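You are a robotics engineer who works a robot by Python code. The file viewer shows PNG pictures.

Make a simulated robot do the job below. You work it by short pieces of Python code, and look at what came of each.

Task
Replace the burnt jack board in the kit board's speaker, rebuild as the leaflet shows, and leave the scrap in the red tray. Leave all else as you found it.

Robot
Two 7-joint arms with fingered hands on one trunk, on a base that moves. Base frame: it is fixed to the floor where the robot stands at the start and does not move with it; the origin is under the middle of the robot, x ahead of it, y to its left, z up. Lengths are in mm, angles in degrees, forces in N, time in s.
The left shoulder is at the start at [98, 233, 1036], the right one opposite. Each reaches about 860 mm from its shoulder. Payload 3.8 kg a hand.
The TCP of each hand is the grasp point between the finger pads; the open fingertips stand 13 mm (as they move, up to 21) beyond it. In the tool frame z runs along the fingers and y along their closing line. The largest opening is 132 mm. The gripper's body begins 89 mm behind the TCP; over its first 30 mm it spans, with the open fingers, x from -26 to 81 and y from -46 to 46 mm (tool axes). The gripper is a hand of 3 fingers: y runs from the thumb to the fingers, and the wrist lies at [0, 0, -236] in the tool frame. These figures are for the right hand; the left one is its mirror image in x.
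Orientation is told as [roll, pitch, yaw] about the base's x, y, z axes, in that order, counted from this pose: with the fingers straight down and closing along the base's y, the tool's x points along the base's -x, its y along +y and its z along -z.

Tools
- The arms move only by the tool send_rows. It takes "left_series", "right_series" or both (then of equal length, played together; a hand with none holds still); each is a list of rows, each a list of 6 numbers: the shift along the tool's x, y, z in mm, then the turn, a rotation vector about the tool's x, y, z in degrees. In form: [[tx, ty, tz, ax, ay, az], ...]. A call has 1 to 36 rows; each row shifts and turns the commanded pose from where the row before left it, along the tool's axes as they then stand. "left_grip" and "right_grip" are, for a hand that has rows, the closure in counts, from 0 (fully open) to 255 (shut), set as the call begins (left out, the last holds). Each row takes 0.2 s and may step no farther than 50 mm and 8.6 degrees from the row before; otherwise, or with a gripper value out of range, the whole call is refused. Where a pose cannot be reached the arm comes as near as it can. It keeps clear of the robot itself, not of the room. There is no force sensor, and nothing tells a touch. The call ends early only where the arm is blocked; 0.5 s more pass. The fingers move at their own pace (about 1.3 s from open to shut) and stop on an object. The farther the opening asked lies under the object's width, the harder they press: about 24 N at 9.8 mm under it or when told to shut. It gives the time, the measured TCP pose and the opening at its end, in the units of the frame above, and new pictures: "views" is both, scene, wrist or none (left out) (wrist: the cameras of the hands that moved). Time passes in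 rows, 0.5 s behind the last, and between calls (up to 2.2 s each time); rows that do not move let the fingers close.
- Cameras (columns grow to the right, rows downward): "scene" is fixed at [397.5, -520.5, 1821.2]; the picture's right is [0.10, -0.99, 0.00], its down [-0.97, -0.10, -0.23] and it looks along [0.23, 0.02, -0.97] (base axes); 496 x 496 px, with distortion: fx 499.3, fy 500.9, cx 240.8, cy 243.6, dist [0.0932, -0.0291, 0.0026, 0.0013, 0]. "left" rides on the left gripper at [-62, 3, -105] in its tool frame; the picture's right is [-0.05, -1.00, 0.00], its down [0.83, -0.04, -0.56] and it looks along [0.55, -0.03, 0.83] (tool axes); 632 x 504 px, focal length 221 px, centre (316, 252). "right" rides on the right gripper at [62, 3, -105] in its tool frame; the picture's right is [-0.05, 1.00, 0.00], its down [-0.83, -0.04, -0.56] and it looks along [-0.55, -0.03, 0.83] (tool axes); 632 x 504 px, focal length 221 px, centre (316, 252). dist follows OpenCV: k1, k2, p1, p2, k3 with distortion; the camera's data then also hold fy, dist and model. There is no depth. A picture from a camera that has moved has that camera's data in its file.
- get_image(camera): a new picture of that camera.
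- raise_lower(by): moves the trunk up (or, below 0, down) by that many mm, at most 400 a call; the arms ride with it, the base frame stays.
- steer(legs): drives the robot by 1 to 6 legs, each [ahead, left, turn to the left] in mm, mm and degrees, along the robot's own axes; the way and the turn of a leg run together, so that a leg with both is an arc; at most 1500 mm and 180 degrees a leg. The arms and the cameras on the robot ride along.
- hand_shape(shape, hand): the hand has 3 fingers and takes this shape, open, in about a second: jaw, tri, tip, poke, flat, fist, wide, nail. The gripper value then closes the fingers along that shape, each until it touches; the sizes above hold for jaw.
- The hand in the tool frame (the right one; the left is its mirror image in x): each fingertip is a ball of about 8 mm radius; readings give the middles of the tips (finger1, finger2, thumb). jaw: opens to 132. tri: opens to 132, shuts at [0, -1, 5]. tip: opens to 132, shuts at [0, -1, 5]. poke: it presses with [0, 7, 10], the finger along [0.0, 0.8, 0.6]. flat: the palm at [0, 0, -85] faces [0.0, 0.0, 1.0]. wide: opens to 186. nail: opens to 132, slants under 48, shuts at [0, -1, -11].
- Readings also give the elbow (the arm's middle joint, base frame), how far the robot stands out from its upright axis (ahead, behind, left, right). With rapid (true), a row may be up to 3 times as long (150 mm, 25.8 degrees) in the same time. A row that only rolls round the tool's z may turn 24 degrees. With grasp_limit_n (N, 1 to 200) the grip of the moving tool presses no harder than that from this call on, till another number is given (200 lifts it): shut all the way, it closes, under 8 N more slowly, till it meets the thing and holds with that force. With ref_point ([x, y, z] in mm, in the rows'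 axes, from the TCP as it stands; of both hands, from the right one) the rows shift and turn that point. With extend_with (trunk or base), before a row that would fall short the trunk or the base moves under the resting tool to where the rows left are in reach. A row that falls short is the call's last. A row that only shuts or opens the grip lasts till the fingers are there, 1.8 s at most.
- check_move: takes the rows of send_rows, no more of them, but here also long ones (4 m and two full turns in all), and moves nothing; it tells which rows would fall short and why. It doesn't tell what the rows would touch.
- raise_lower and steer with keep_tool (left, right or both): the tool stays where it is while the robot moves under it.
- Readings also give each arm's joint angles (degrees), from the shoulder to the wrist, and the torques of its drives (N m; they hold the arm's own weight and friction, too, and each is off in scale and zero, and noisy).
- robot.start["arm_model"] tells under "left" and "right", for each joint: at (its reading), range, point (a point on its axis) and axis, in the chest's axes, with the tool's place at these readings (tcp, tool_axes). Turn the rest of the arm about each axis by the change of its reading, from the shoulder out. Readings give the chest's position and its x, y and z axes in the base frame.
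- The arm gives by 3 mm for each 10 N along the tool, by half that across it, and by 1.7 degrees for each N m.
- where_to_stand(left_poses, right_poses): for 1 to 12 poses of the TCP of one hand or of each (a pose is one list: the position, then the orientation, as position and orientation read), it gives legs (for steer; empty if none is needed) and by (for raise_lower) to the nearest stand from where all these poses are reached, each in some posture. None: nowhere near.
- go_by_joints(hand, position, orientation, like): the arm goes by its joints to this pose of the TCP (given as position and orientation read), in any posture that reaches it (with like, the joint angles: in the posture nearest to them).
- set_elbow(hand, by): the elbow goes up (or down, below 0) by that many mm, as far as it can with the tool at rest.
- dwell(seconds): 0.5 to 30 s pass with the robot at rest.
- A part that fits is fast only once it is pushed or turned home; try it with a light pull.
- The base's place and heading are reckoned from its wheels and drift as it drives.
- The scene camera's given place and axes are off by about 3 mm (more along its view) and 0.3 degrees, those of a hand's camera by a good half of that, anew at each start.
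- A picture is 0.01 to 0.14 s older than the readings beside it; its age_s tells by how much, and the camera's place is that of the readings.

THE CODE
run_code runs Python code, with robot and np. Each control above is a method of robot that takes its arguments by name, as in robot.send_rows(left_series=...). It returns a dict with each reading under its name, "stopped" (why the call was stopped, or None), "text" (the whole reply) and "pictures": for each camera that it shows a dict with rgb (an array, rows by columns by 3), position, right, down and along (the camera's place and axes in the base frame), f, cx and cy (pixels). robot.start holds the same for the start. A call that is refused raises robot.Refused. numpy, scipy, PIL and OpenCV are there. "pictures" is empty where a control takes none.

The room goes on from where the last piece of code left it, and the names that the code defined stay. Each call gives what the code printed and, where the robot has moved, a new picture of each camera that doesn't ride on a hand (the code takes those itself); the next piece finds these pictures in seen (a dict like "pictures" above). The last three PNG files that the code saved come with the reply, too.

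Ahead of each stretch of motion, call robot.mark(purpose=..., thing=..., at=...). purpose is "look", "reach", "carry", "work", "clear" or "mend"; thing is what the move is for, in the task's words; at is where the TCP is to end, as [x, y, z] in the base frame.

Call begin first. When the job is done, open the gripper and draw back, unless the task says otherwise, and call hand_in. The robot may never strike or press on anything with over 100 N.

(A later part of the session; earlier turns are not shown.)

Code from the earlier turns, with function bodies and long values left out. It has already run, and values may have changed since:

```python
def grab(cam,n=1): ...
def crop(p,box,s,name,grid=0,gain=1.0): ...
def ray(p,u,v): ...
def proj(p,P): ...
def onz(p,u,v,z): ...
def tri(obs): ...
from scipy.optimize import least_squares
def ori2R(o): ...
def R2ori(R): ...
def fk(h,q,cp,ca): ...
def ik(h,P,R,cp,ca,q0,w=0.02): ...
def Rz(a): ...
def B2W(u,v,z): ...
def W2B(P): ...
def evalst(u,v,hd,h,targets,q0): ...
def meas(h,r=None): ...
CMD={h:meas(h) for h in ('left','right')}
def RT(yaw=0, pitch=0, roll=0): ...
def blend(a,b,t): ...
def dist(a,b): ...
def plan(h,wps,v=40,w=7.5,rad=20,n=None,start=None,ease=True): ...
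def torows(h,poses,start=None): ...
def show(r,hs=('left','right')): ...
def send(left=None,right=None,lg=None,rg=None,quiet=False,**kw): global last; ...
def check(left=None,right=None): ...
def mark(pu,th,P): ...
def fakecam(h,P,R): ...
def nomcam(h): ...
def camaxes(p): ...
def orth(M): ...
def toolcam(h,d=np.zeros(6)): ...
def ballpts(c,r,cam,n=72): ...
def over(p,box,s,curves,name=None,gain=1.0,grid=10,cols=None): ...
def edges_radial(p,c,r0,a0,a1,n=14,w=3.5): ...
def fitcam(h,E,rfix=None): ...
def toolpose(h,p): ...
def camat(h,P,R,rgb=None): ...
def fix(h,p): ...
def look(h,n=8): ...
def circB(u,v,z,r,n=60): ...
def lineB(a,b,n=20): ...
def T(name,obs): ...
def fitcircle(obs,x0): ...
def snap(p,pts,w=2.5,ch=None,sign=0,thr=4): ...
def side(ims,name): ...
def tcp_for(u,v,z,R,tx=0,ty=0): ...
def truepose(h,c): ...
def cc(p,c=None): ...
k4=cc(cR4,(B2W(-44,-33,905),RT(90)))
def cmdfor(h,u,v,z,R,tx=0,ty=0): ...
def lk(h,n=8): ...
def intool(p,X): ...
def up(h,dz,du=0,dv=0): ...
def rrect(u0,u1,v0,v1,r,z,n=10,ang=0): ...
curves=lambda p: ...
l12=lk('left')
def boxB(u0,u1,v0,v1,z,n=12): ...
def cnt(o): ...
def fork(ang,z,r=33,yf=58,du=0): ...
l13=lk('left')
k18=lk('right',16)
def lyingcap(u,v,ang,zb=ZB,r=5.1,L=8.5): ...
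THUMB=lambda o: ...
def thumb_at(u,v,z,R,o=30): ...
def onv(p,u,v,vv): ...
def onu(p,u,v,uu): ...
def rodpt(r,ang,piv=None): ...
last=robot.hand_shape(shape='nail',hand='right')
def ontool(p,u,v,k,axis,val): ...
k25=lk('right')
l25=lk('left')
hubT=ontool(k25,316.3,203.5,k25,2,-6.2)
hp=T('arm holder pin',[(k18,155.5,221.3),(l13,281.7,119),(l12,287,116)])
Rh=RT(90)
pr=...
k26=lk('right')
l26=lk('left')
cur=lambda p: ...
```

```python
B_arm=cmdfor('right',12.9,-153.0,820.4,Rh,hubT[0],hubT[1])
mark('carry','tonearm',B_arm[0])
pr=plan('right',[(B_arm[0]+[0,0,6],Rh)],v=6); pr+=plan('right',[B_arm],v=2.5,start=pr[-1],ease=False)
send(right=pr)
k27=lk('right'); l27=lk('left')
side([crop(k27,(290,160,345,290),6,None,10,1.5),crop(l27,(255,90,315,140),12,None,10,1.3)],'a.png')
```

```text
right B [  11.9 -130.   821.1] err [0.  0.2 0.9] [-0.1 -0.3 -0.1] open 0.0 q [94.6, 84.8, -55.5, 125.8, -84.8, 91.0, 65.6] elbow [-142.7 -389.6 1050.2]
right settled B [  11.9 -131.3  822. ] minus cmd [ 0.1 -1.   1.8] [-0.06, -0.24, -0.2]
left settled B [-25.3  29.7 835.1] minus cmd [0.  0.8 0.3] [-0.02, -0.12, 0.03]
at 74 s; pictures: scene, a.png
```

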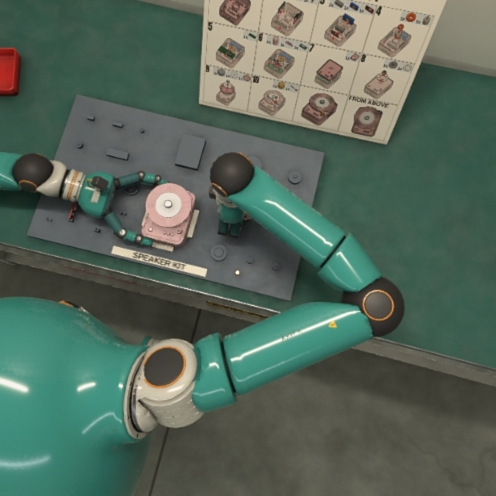

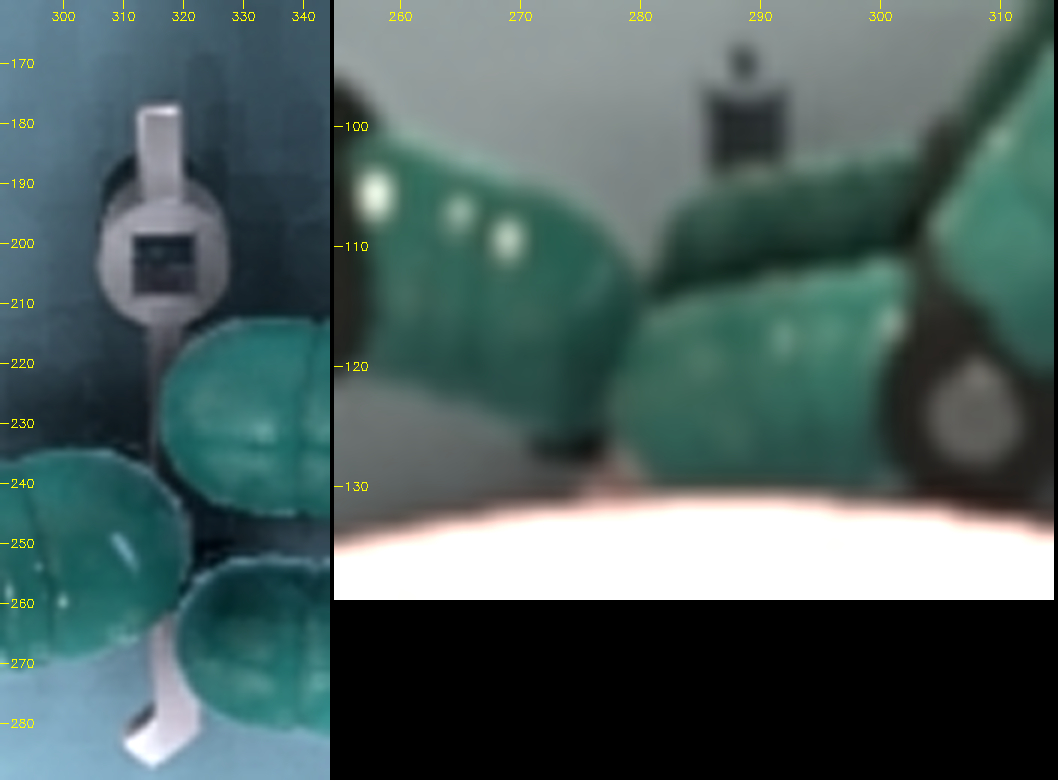

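```python
mark('clear','tonearm',up('right',45)[0])
send(right=[CMD['right']],rg=cnt(14),quiet=True)
k28=lk('right')
send(right=plan('right',[up('right',20),(B2W(5,-105,885),RT(110))],v=20,rad=15),quiet=True)
k29=lk('right')
last=robot.hand_shape(shape='jaw',hand='right')
Rpl=RT(180); SP=np.array([-10.3,1.1])
mark('reach','platter',cmdfor('right',*SP,864.5,Rpl)[0])
pr=plan('right',[(B2W(-8,-40,900),RT(160)),cmdfor('right',*SP,888,Rpl,0,-0.5)],v=25,rad=30,w=8.3); check(right=pr)
send(right=pr,rg=cnt(102),grasp_limit_n=200); print(last['right_fingertips'])
k30=lk('right'); l30=lk('left')
side([crop(k28,(290,160,345,290),5,None,10,1.5),crop(k29,(250,100,380,230),5,None,10,1.5)],'a.png')
side([crop(k30,(190,120,450,330),3.2,None,20,1.0),crop(l30,(190,90,450,300),3.2,None,20,1.1)],'b.png')
```

```text
right settled B [   9.5 -131.3  820. ] minus cmd [-2.3 -1.  -0.2] [-0.08, -0.13, -0.23]
right settled B [   4.3 -104.3  886.6] minus cmd [-0.7  0.7  1.6] [0.06, -0.15, -0.06]
10 every row is in reach
right fingertips at the last pose, as now bent (base frame): [[680.0, -410.0, 881.0], [656.0, -408.0, 880.0], [688.0, -268.0, 882.0]]
right B [-11.4  -0.8 887.6] err [-0.8 -1.2 -0.2] [-0.2  0.1 -0. ] open 100.0 q [111.9, 62.4, -55.9, 123.2, -77.7, 102.1, -1.2] elbow [ -45.5 -290.  1057.1]
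[[12.1, 58.3, 4.8], [-12.0, 59.1, 6.0], [0.0, -59.2, 4.1]]
right settled B [-10.8  -0.9 888. ] minus cmd [-0.2 -1.3  0.2] [-0.28, 0.17, -0.13]
left settled B [-25.4  29.6 835.1] minus cmd [-0.1  0.8  0.3] [-0.02, -0.1, -0.01]
at 81 s; pictures: scene, a.png, b.png
```

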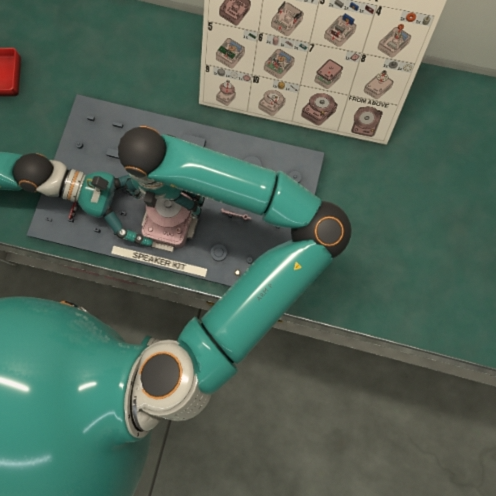

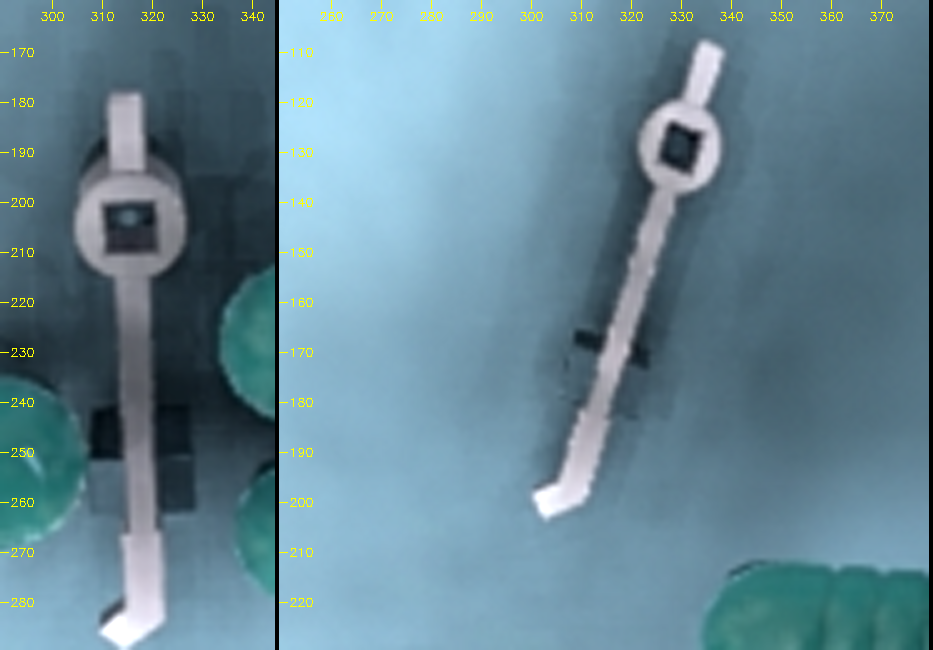

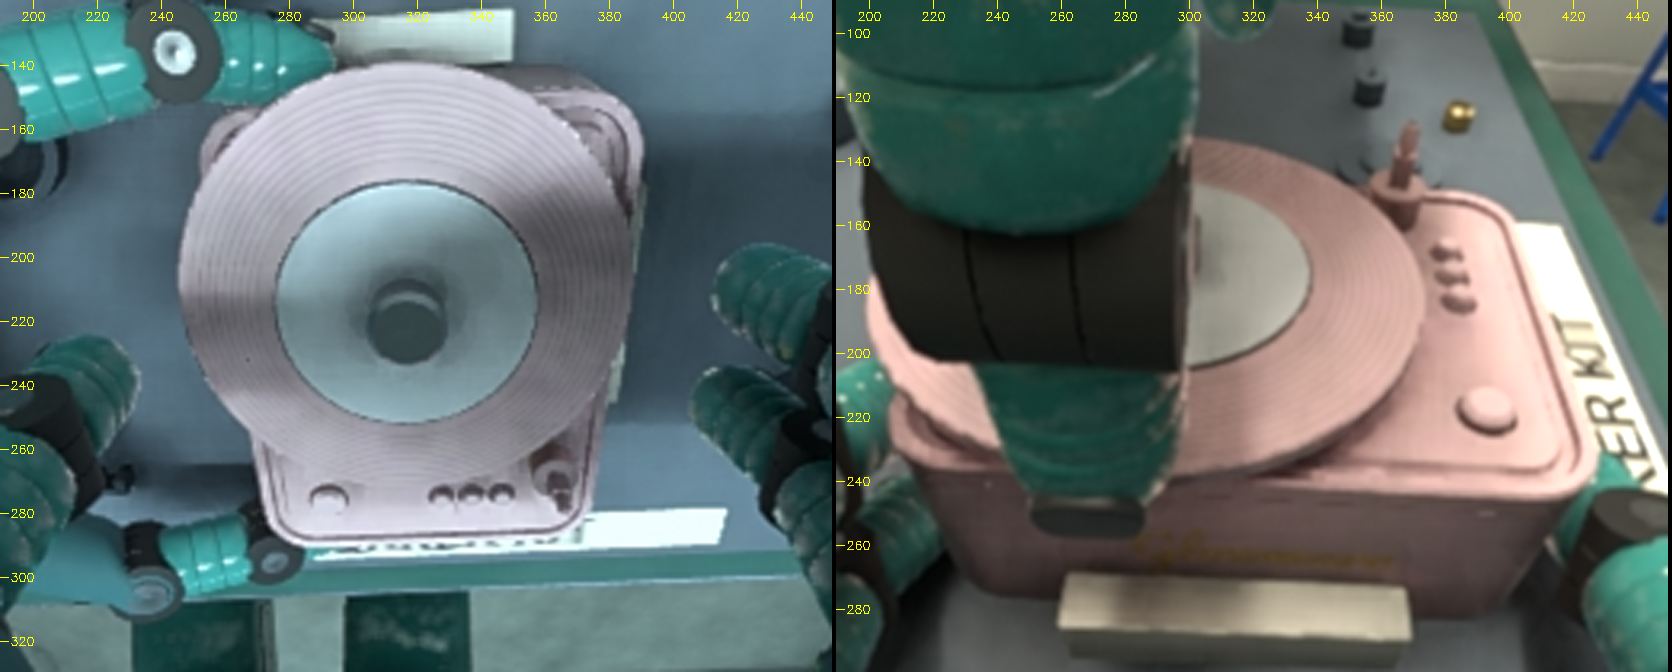

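```python
def fitc_z(p,x,w=2.5,thr=10,n=90,fixr=False,ch=None):
    x=list(x)
    for it in range(3):
        pts=snap(p,proj(p,circB(*x,n=n)),w,thr=thr,ch=ch); Q=np.array([W2B(onz(p,u,v,x[2]))[:2] for u,v in pts])
        s=least_squares(lambda y:np.hypot(*(Q-y[:2]).T)-(x[3] if fixr else y[2]),[x[0],x[1],x[3]],loss='cauchy',f_scale=0.3)
        x=[s.x[0],s.x[1],x[2],x[3] if fixr else s.x[2]]
    print('circle',np.round(x,2).tolist(),len(pts),round(float(np.median(np.abs(s.fun))),2)); return np.array(x)
c=fitc_z(k30,[*SP,861.8,26]); c2=fitc_z(k30,[*SP,860.9,46.1])
A_pl=cmdfor('right',c[0],c[1],864.0,Rpl,0,0.7)
mark('reach','platter',A_pl[0])
send(right=plan('right',[A_pl],v=6))
send(right=[A_pl],rg=255,grasp_limit_n=18); print(last['right_fingertips'])
k31=lk('right'); l31=lk('left')
side([crop(k31,(190,130,450,340),3.2,None,20,1.0),crop(l31,(190,110,450,320),3.2,None,20,1.1)],'b.png')
```

```text
circle [-9.95, 2.1, 861.8, 26.44] 90 0.07
circle [-10.04, 2.1, 860.9, 46.51] 68 0.14
right B [-10.6   1.9 862.2] err [-0.3 -0.7 -1.6] [-0.1  0.2 -0.2] open 100.0 q [109.5, 61.8, -58.4, 124.1, -81.2, 99.6, -1.0] elbow [ -45.7 -289.7 1049.8]
right B [-10.5   2.6 863.4] err [-0.2  0.  -0.4] [-0.2  0.1 -0.2] open 82.4 q [109.6, 61.7, -58.4, 124.1, -81.2, 99.7, -1.0] elbow [ -43.8 -289.2 1048.8]
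[[11.6, 49.2, 5.3], [-11.8, 48.8, 5.3], [0.2, -50.9, 4.2]]
right settled B [-11.2   0.9 863.1] minus cmd [-0.9 -1.7 -0.7] [-0.36, 0.19, -0.18]
left settled B [-25.3  29.7 835. ] minus cmd [-0.   0.9  0.3] [-0.02, -0.1, 0.03]
at 84 s; pictures: scene, b.png
```

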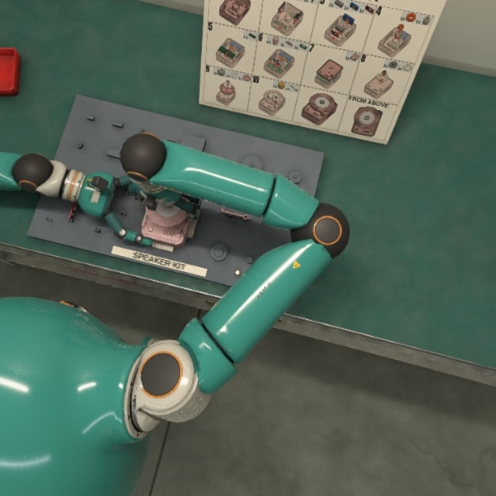

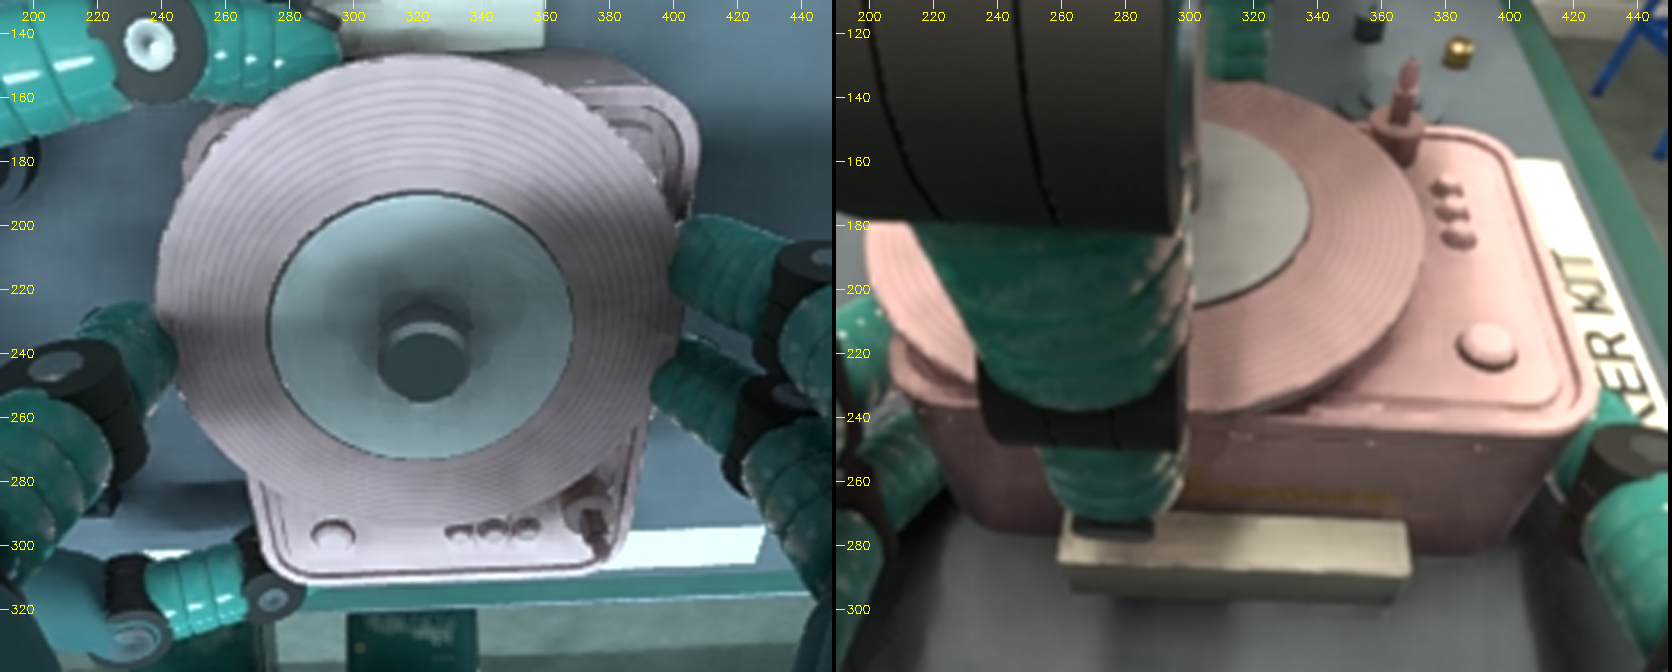

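```python
mark('work','platter',up('right',8)[0])
send(right=plan('right',[up('right',8)],v=1.0,ease=False)); print(last['right_fingertips'],last['left_position'],last['right_joint torques'])
k32=lk('right'); l32=lk('left')
side([crop(k32,(190,130,450,340),3.2,None,20,1.0),crop(l32,(190,100,450,310),3.2,None,20,1.1)],'b.png')
```

```text
right B [-10.2   2.6 869.7] err [ 0.1 -0.  -2.1] [-0.1  0.2 -0.2] open 81.2 q [110.2, 61.8, -57.9, 123.8, -80.3, 100.2, -1.0] elbow [ -41.3 -288.7 1048. ]
[[11.6, 49.2, 5.3], [-12.0, 48.0, 4.7], [0.2, -50.9, 4.2]] [667.7, -310.8, 837.7] [14.49, 4.5, 7.01, -0.71, 0.06, 0.08, 0.02]
right settled B [-10.9   2.4 870.3] minus cmd [-0.6 -0.2 -1.5] [-0.22, 0.24, -0.0]
left settled B [-25.2  29.6 835.3] minus cmd [0.1 0.8 0.5] [-0.06, -0.15, -0.03]
at 86 s; pictures: scene, b.png
```

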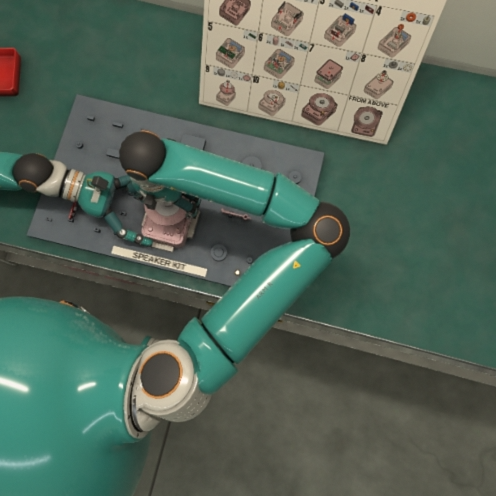

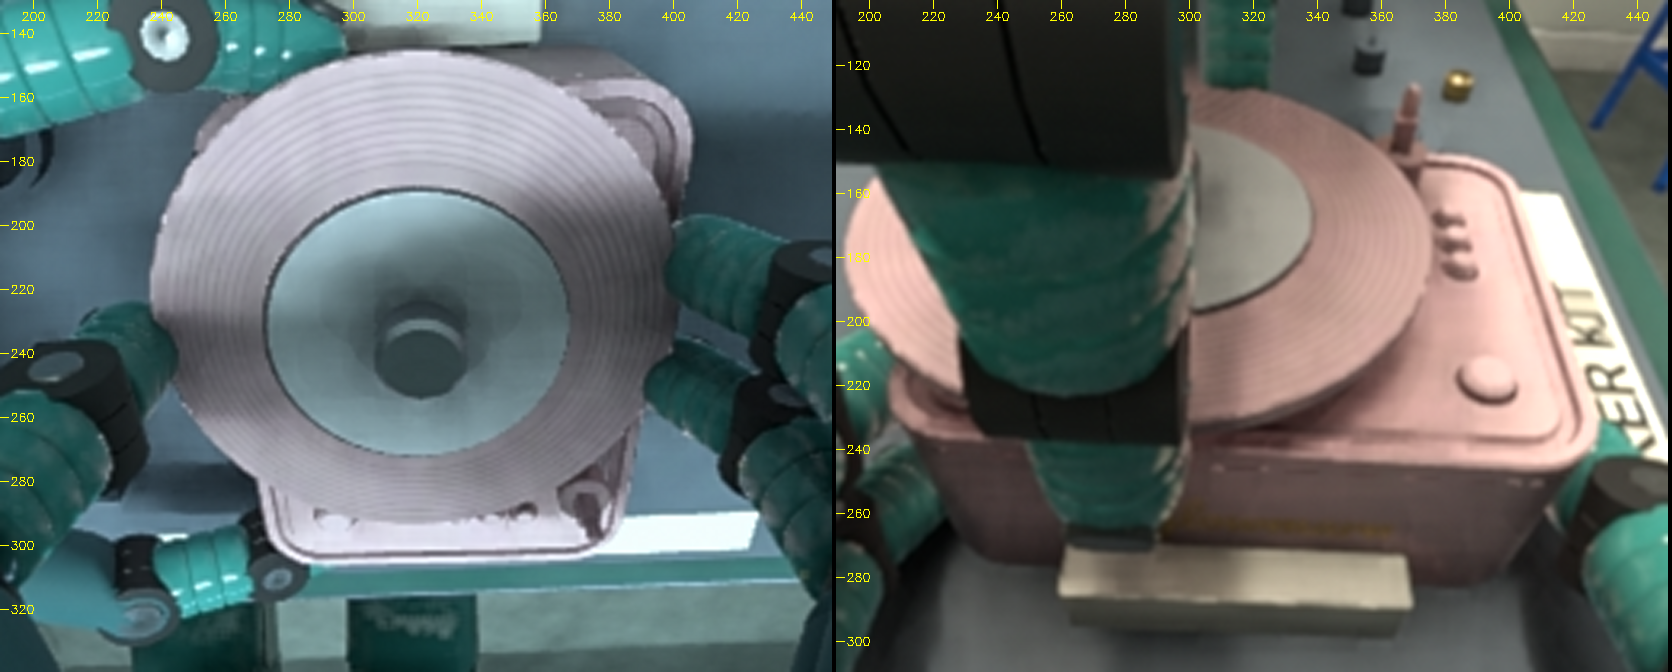

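```python
pr=plan('right',[up('right',6)],v=2,ease=False); pr+=plan('right',[up('right',55)],v=10,start=pr[-1])
mark('work','platter',pr[-1][0])
send(right=pr); print(last['right_fingertips'])
k33=lk('right'); l33=lk('left')
side([crop(k33,(190,130,450,340),2.5,None,20,1.0),crop(l33,(170,0,450,260),3.6,None,20,1.2)],'b.png')
```

```text
right B [ -9.4   3.4 926.5] err [ 0.9  0.8 -0.3] [-0.1  0.2 -0.2] open 80.5 q [119.9, 63.4, -58.3, 120.2, -71.7, 102.3, -1.9] elbow [ -49.1 -283.8 1091.9]
[[12.2, 48.7, 5.2], [-12.0, 48.0, 4.7], [0.3, -52.4, 3.2]]
right settled B [-10.9   3.6 927.3] minus cmd [-0.7  1.   0.5] [-0.17, 0.25, -0.2]
left settled B [-25.2  29.6 835. ] minus cmd [0.1 0.8 0.3] [-0.01, -0.1, 0.0]
at 89 s; pictures: scene, b.png
```

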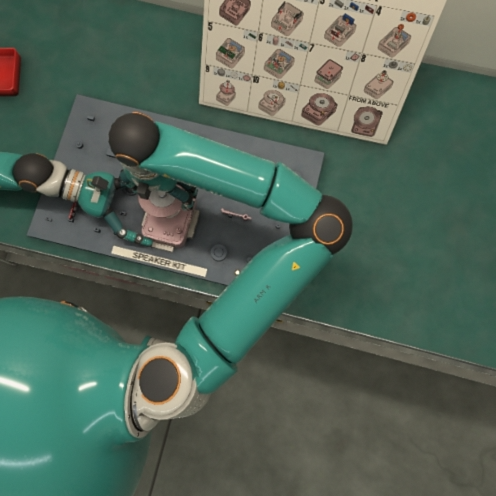

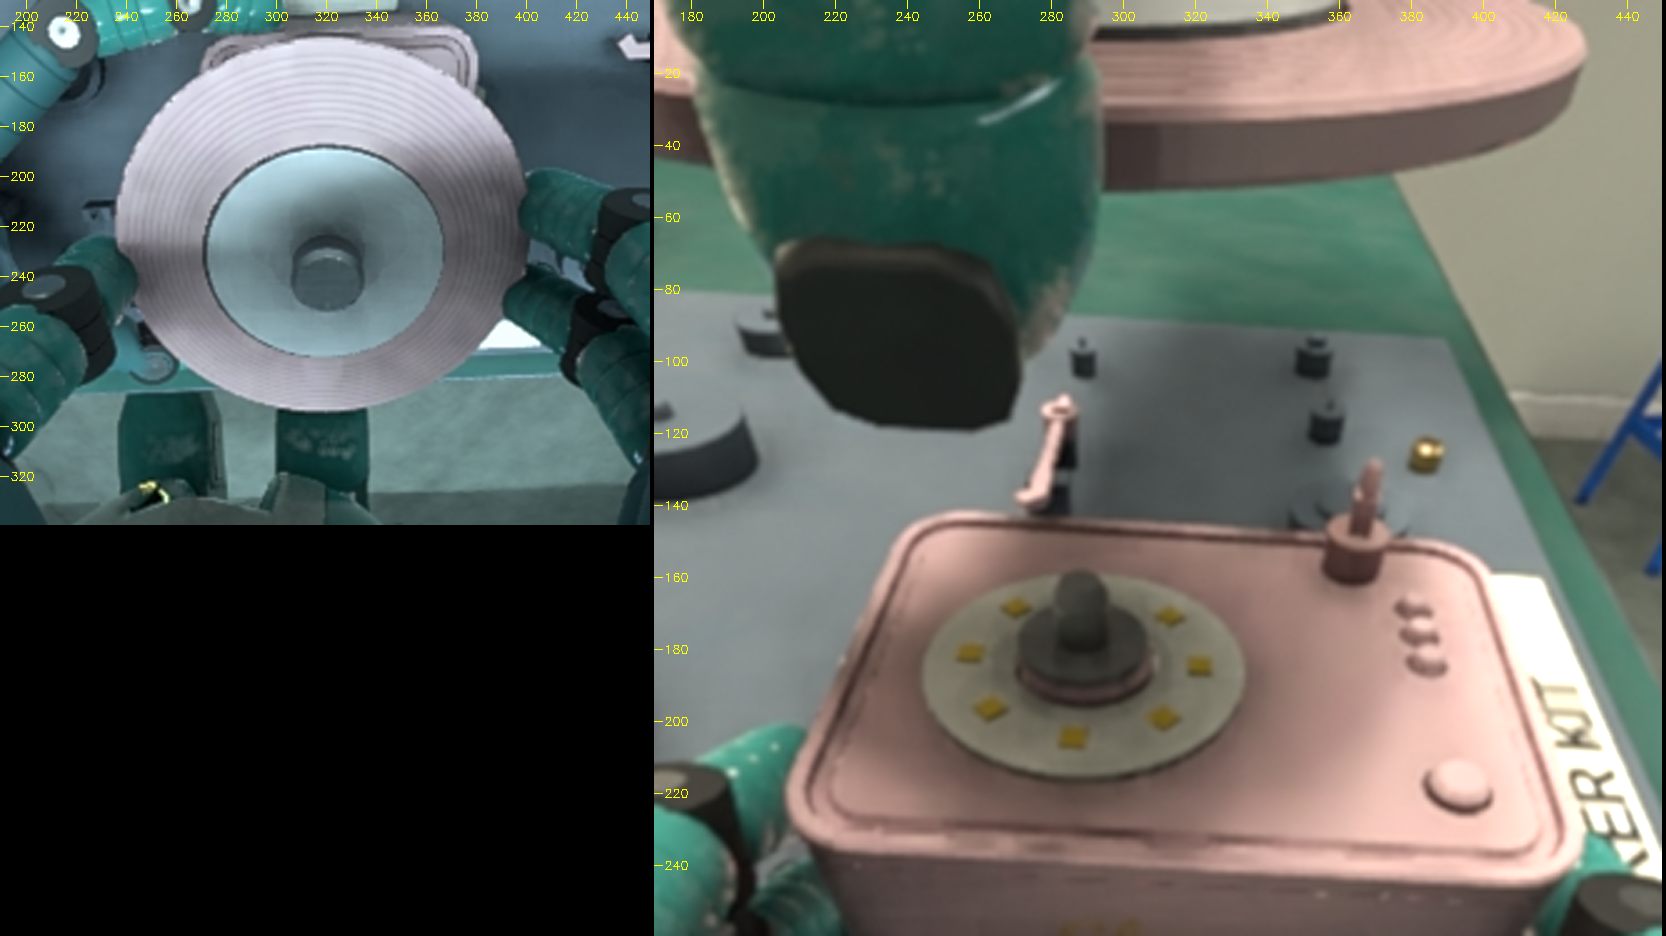

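```python
h0=T('platter pin',[(k4,32,35),(k18,171.5,316),(l13,170,113)])
def cylcurves(p,u,v,z0,z1,r,rp,hp): return [proj(p,circB(u,v,z0,r)),proj(p,circB(u,v,z1,r)),proj(p,circB(u,v,z1+hp,rp,20))]
a=(h0[0],h0[1],812.7,h0[2]-2.5,21.5,3.3,3)
side([over(k4,(0,0,105,95),5,cylcurves(k4,*a)),over(k18,(145,285,205,335),8,cylcurves(k18,*a)),over(l13,(140,100,205,145),8,cylcurves(l13,*a))],'a.png')
cpl=fitc_z(k33,[-10,3,861.8+63,26.3]); print('platter centre in tool',intool(k33,B2W(*cpl[:3])))
c31=fitc_z(k31,[-10,2,861.8,26.3]); print(intool(k31,B2W(*c31[:3])))
```

```text
platter pin [ 124.8 -139.1  828.4] [1.0, 0.7, 1.6]
circle [-9.35, 2.72, 924.8, 26.58] 87 0.07
platter centre in tool [0.6 0.1 2.2]
circle [-10.11, 1.85, 861.8, 26.54] 86 0.07
[-0.2  0.9  2.2]
at 89 s; pictures: a.png
```

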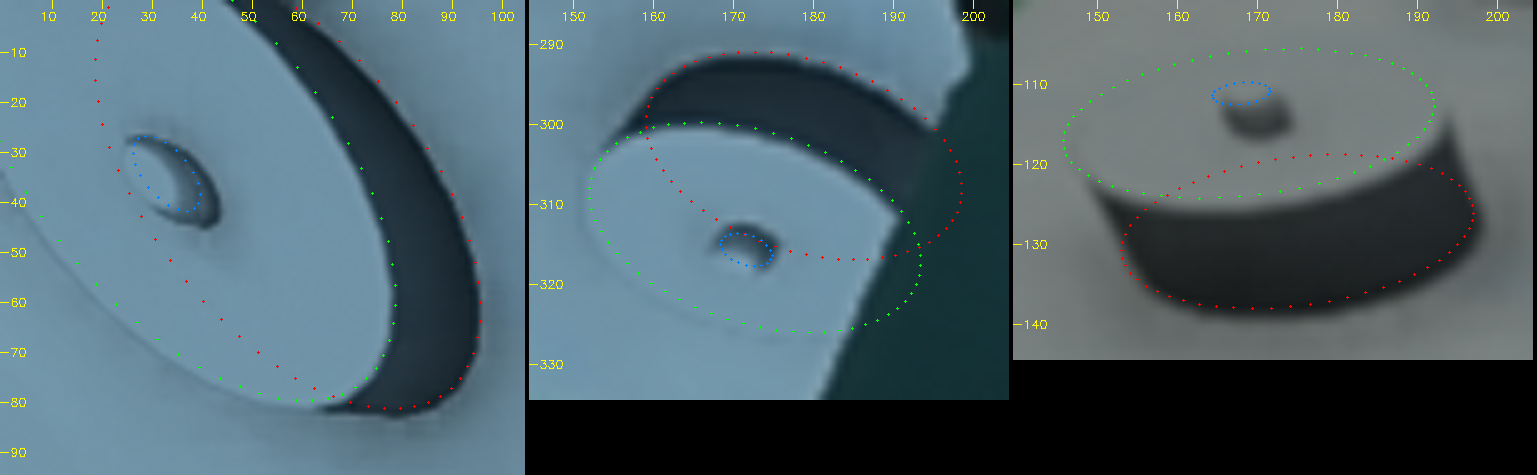

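```python
mark('carry','platter with label and spindle cap',B2W(124.6,-139.1,833))
pr=plan('right',[(B2W(10,-50,920),Rpl),(B2W(52,-130,862),Rpl)],v=18,rad=40)
send(right=pr)
k34=lk('right')
hc=fitc_z(k34,[124.6,-139.1,826,21.5],thr=3); hpn=fitc_z(k34,[hc[0],hc[1],826,3.9],w=2,thr=3,n=30)
cpl=fitc_z(k34,[52,-130,862.2-2.2,26.5]); print(intool(k34,B2W(*cpl[:3])))
over(k34,(230,20,420,260),4,[proj(k34,circB(*hc)),proj(k34,circB(*hpn,20)),proj(k34,circB(*cpl))],'a.png',1.2)
```

```text
right B [  52.8 -129.8  861.3] err [ 0.8  0.2 -0.7] [-0.  -0.2 -0.1] open 80.5 q [103.2, 81.7, -57.9, 115.7, -81.2, 95.6, -29.5] elbow [-120.4 -372.4 1059.5]
right settled B [  51.2 -129.5  860.6] minus cmd [-0.8  0.5 -1.4] [0.01, -0.15, -0.11]
circle [125.57, -138.93, 826.0, 21.66] 90 0.06
circle [125.54, -138.46, 826.0, 3.61] 24 0.11
circle [52.95, -129.85, 860.0, 26.6] 85 0.08
[0.6 0.  2.2]
at 91 s; pictures: scene, a.png
```

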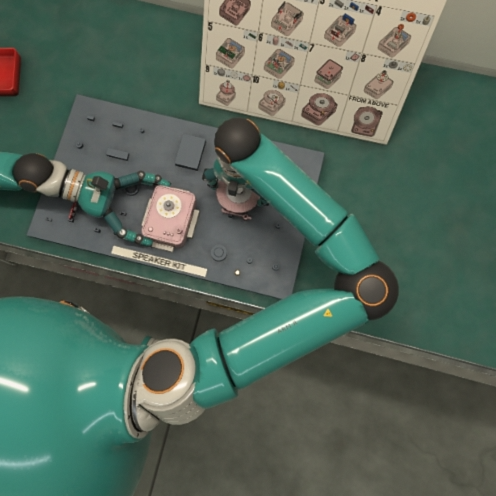

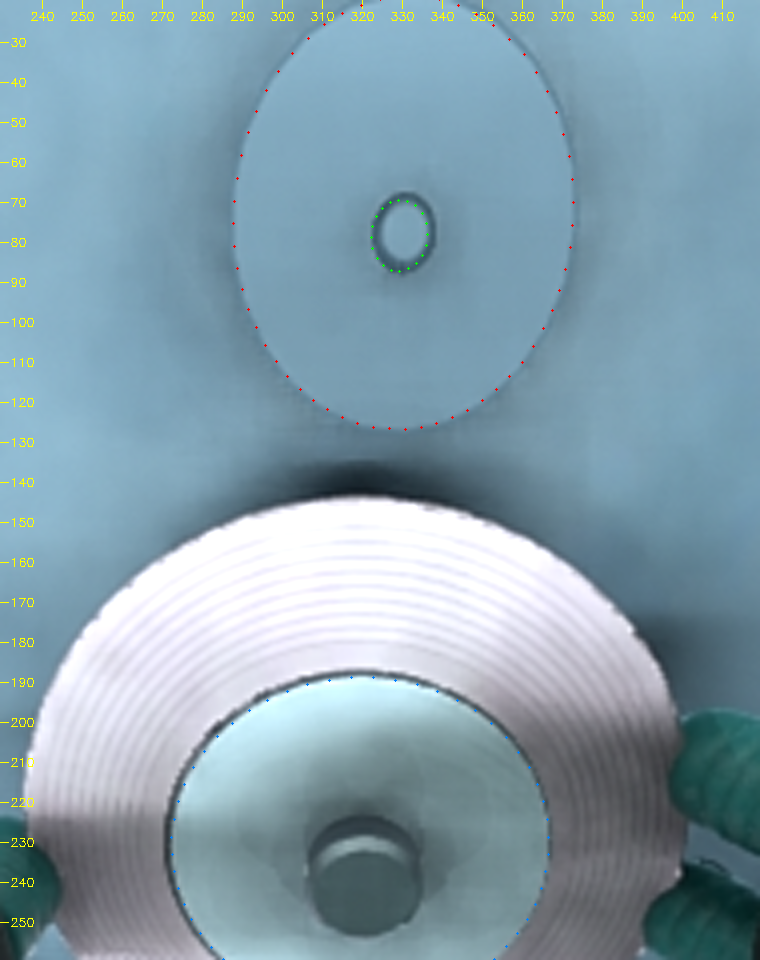

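```python
B_pl=cmdfor('right',125.55,-138.9,833.4,Rpl,0.5,0)
mark('carry','platter with label and spindle cap',B_pl[0])
pr=plan('right',[(B_pl[0]+[0,0,22],Rpl),(B_pl[0]+[0,0,6],Rpl)],v=16,rad=15); pr+=plan('right',[B_pl],v=1.6,start=pr[-1],ease=False)
send(right=pr)
k35=lk('right'); l35=lk('left')
cpl=fitc_z(k35,[125.5,-138.9,833.4-2.4,26.5]); print(intool(k35,B2W(*cpl[:3])))
side([crop(k35,(220,130,420,310),3,None,20,1.0),crop(l35,(100,70,250,160),6,None,10,1.2)],'b.png')
```

```text
right B [ 124.3 -138.   833.6] err [-0.4  1.1  0.4] [-0.  -0.2 -0.1] open 80.5 q [102.2, 73.8, -60.1, 98.8, -87.4, 95.1, -39.9] elbow [ -90.6 -349.2 1041.9]
right settled B [ 123.1 -139.3  832.6] minus cmd [-1.6 -0.2 -0.6] [0.01, -0.1, -0.08]
left settled B [-25.2  29.6 835. ] minus cmd [0.1 0.8 0.3] [-0.01, -0.1, -0.0]
circle [125.58, -138.93, 831.0, 26.66] 78 0.07
[0.5 0.  2.4]
at 94 s; pictures: scene, b.png
```

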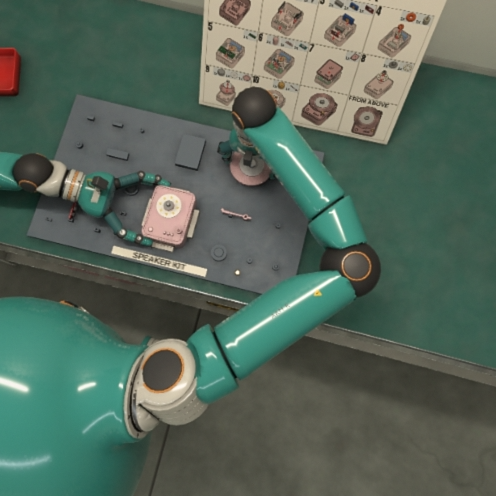

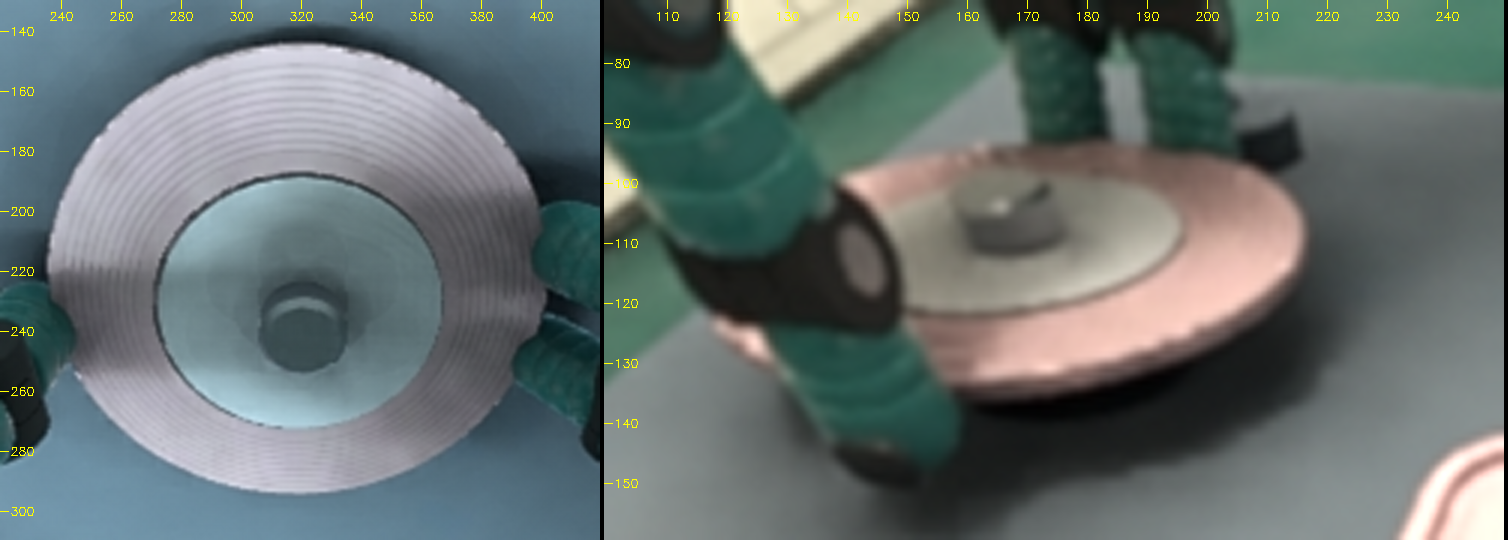

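```python
t0=last['right_joint torques']
send(right=plan('right',[up('right',-1.2)],v=0.6,ease=False)); print(t0,last['right_joint torques'])
B_pl=CMD['right']; k36=lk('right'); l36=lk('left')
mark('clear','platter',up('right',30)[0])
send(right=[CMD['right']],rg=cnt(102),quiet=True)
k37=lk('right'); l37=lk('left')
for k in (k36,k37):
    cpl=fitc_z(k,[125.5,-138.9,831,26.5]); print(intool(k,B2W(*cpl[:3])))
side([crop(l,(130,80,230,150),5,None,10,1.2) for l in (l35,l36,l37)],'b.png')
```

```text
right B [ 123.9 -137.8  832. ] err [-0.9  1.3  0. ] [-0.  -0.2 -0.1] open 80.5 q [102.1, 73.8, -60.2, 98.9, -87.5, 94.9, -39.9] elbow [ -90.6 -349.2 1041.9]
[13.12, 5.46, 6.43, 0.3, -0.12, -0.13, 0.0] [13.07, 5.63, 6.3, 0.31, -0.07, -0.07, 0.01]
right settled B [ 123.4 -139.2  832. ] minus cmd [-1.3 -0.1  0. ] [0.09, -0.25, -0.17]
left settled B [-25.2  29.6 835. ] minus cmd [0.1 0.8 0.3] [-0.01, -0.1, 0.0]
right settled B [ 123.5 -139.1  831.8] minus cmd [-1.2  0.  -0.2] [0.08, -0.24, -0.15]
left settled B [-25.2  29.6 835. ] minus cmd [0.1 0.8 0.3] [-0.01, -0.1, -0.0]
circle [126.19, -138.92, 831.0, 26.37] 76 0.07
[1.1 0.  1.2]
circle [125.87, -139.25, 831.0, 26.43] 83 0.07
[0.8 0.3 1.2]
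at 96 s; pictures: scene, b.png
```

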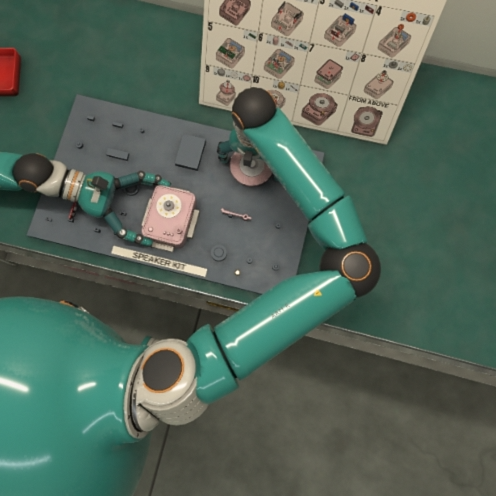

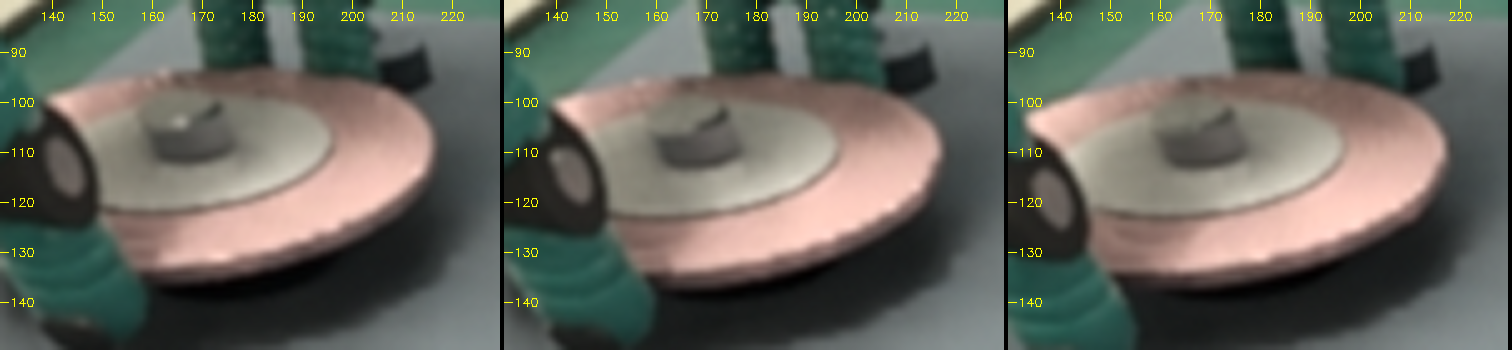

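```python
mark('reach','lid',B2W(-22,-3,856.5))
pr=plan('right',[up('right',40),(B2W(30,-50,895),Rpl),cmdfor('right',-22,-3,884,Rpl)],v=30,rad=30)
send(right=pr,rg=cnt(99))
k38=lk('right'); l38=lk('left')
def fitrr(p,x,z,w=2.5,thr=6,free=(0,1,2,3,5),ch=None):
    # x = cu,cv,hu,hv,r,ang
    x=np.array(x,float)
    def sd(Q,y):
        d=(Q-y[:2])@Rz(y[5])[:2,:2]; q=np.abs(d)-(y[2:4]-y[4]); return np.linalg.norm(np.maximum(q,0),axis=1)+np.minimum(q.max(1),0)-y[4]
    for it in range(3):
        pts=snap(p,proj(p,rrect(x[0]-x[2],x[0]+x[2],x[1]-x[3],x[1]+x[3],x[4],z,25,x[5])),w,thr=thr,ch=ch); Q=np.array([W2B(onz(p,u,v,z))[:2] for u,v in pts])
        def f(y):
            yy=x.copy(); yy[list(free)]=y; return sd(Q,yy)
        s=least_squares(f,x[list(free)],loss='cauchy',f_scale=0.3); x[list(free)]=s.x; w=min(w,1.8)
    print('rrect',np.round(x,2).tolist(),len(pts),round(float(np.median(np.abs(s.fun))),2)); return x
def rrx(x,z,n=25): return rrect(x[0]-x[2],x[0]+x[2],x[1]-x[3],x[1]+x[3],x[4],z,n,x[5])
LID=fitrr(k38,[-26.5,-2.5,55.5,42.5,11.5,0],852,free=(0,1,2,3,4,5))
over(k38,(215,130,420,320),5,[proj(k38,rrx(LID,852))],'a.png')
crop(l38,(195,130,440,290),5,'b.png',10,1.3)
```

```text
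right B [-23.2  -3.8 883. ] err [-0.9 -0.6 -0.8] [-0.  -0.3 -0.1] open 98.9 q [113.5, 64.5, -59.3, 126.5, -77.3, 98.5, 0.2] elbow [ -50.7 -297.4 1070.1]
right settled B [-23.6  -5.  883.8] minus cmd [-1.3 -1.8  0. ] [-0.04, -0.26, -0.26]
left settled B [-25.3  29.6 835. ] minus cmd [0.  0.8 0.3] [-0.01, -0.11, -0.02]
rrect [-26.4, -1.77, 55.71, 42.3, 9.35, -0.71] 108 0.1
at 98 s; pictures: scene, a.png, b.png
```

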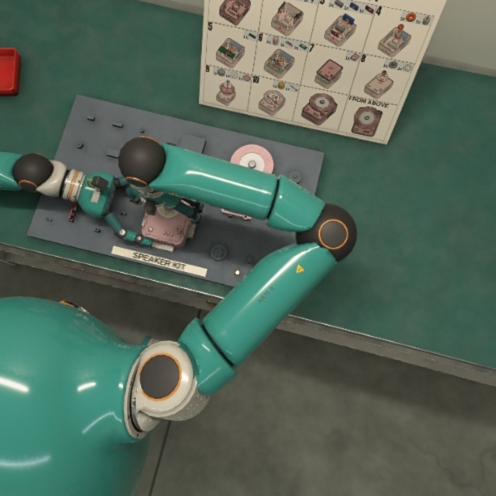

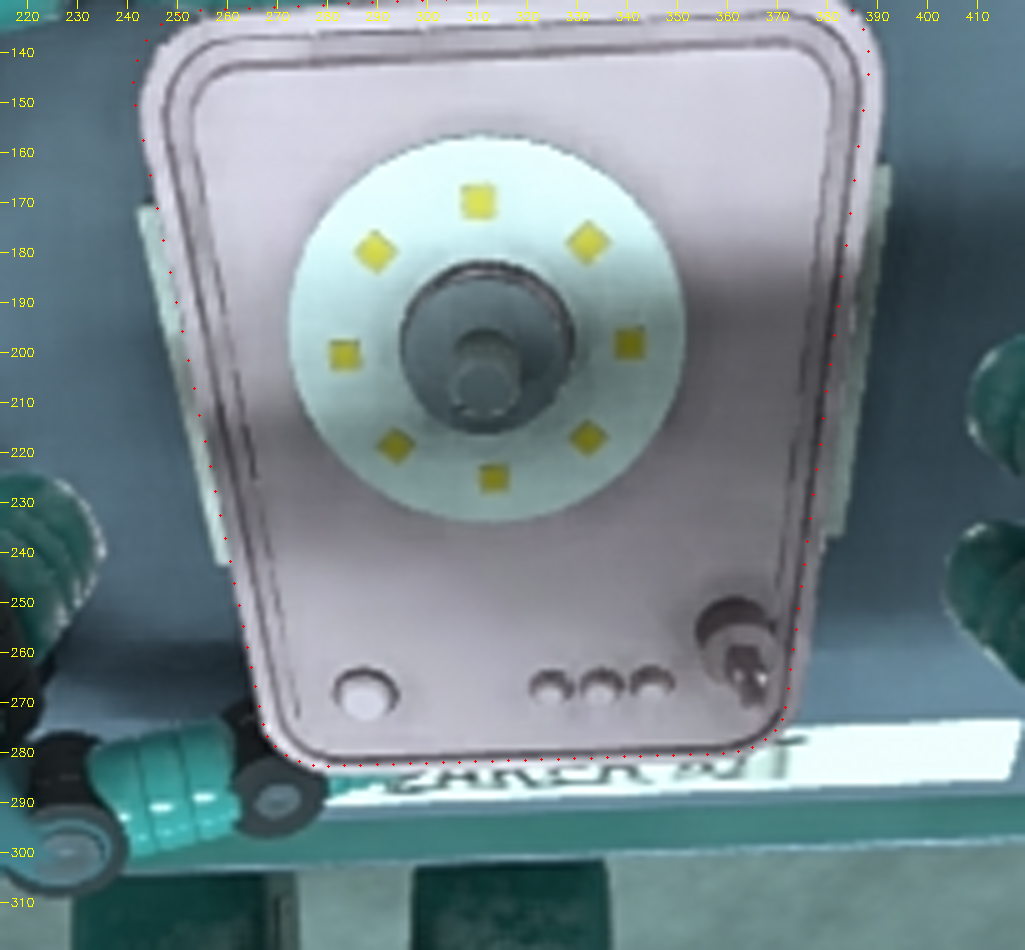

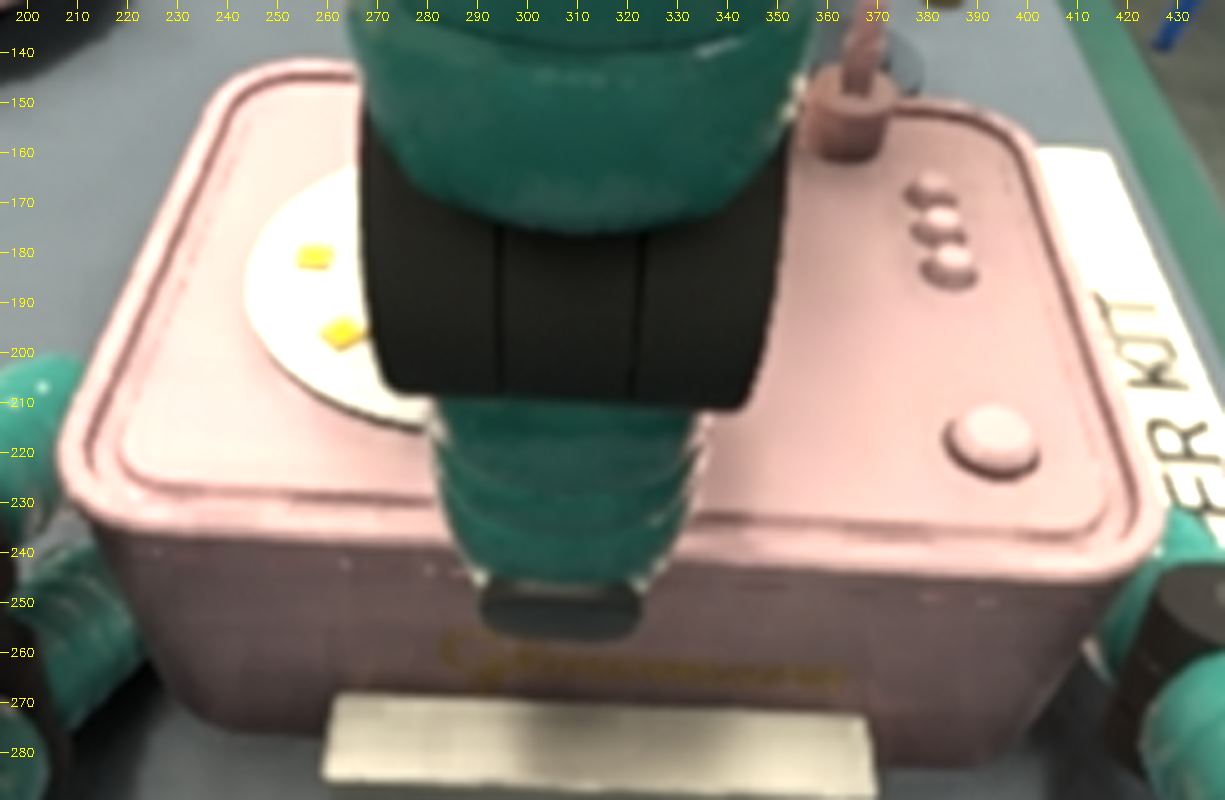

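```python
LID=fitrr(k38,[-26.5,-2.3,55.5,42.6,12.5,0],852,w=2,thr=3,free=(0,1,2,3,4,5),ch=(1,-0.5,-0.5))
fitrr(l38,[-26.5,-2.8,55.5,42.6,12.5,0],852,w=2,thr=6,free=(0,1,2,3,4,5))
led=fitc_z(k38,[-10,2,852,24])
over(k38,(225,115,405,300),4,[proj(k38,rrx(LID,852)),proj(k38,circB(*led))],'a.png')
```

```text
rrect [-27.13, -2.92, 56.85, 43.6, 13.23, -0.7] 87 0.18
rrect [-26.81, -1.77, 53.76, 41.13, 9.78, -0.72] 90 0.06
circle [-10.89, 0.98, 852.0, 25.85] 89 0.07
at 98 s; pictures: a.png
```

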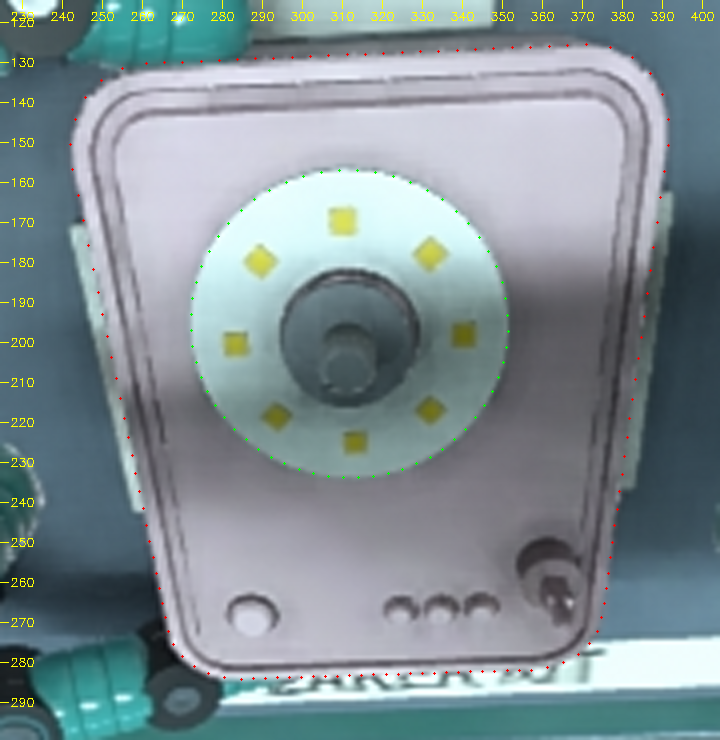

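```python
l33c=l33
x=fitcircle([(p,snap(p,proj(p,circB(-10.6,1,852.5,25.7,90)),2,thr=8)) for p in (k38,l33)],[-10.6,1,852.5,25.7])
for uv in [(250,237.6),(350,241.8),(390,243.8)]: print('top edge',onv(l38,*uv,40.2))
for uv in [(264,242.5),(281,243),(320,245.5)]: print('seam',onv(l38,*uv,40.2))
print('seam2',onv(l33,375,250.5,40.2),onv(l33,306,245.5,40.2))
side([crop(l38,(225,222,290,262),10,None,5,1.8),crop(l38,(345,226,425,266),10,None,5,1.8)],'a.png')
```

```text
[-10.57, 0.94, 852.91, 25.65] rms 0.31
top edge [  3.4  40.2 853. ]
top edge [-42.4  40.2 853.2]
top edge [-61.1  40.2 853. ]
seam [ -2.5  40.2 849.8]
seam [-10.5  40.2 850. ]
seam [-28.8  40.2 849.4]
seam2 [-55.6  40.2 847.4] [-22.2  40.2 849. ]
at 98 s; pictures: a.png
```

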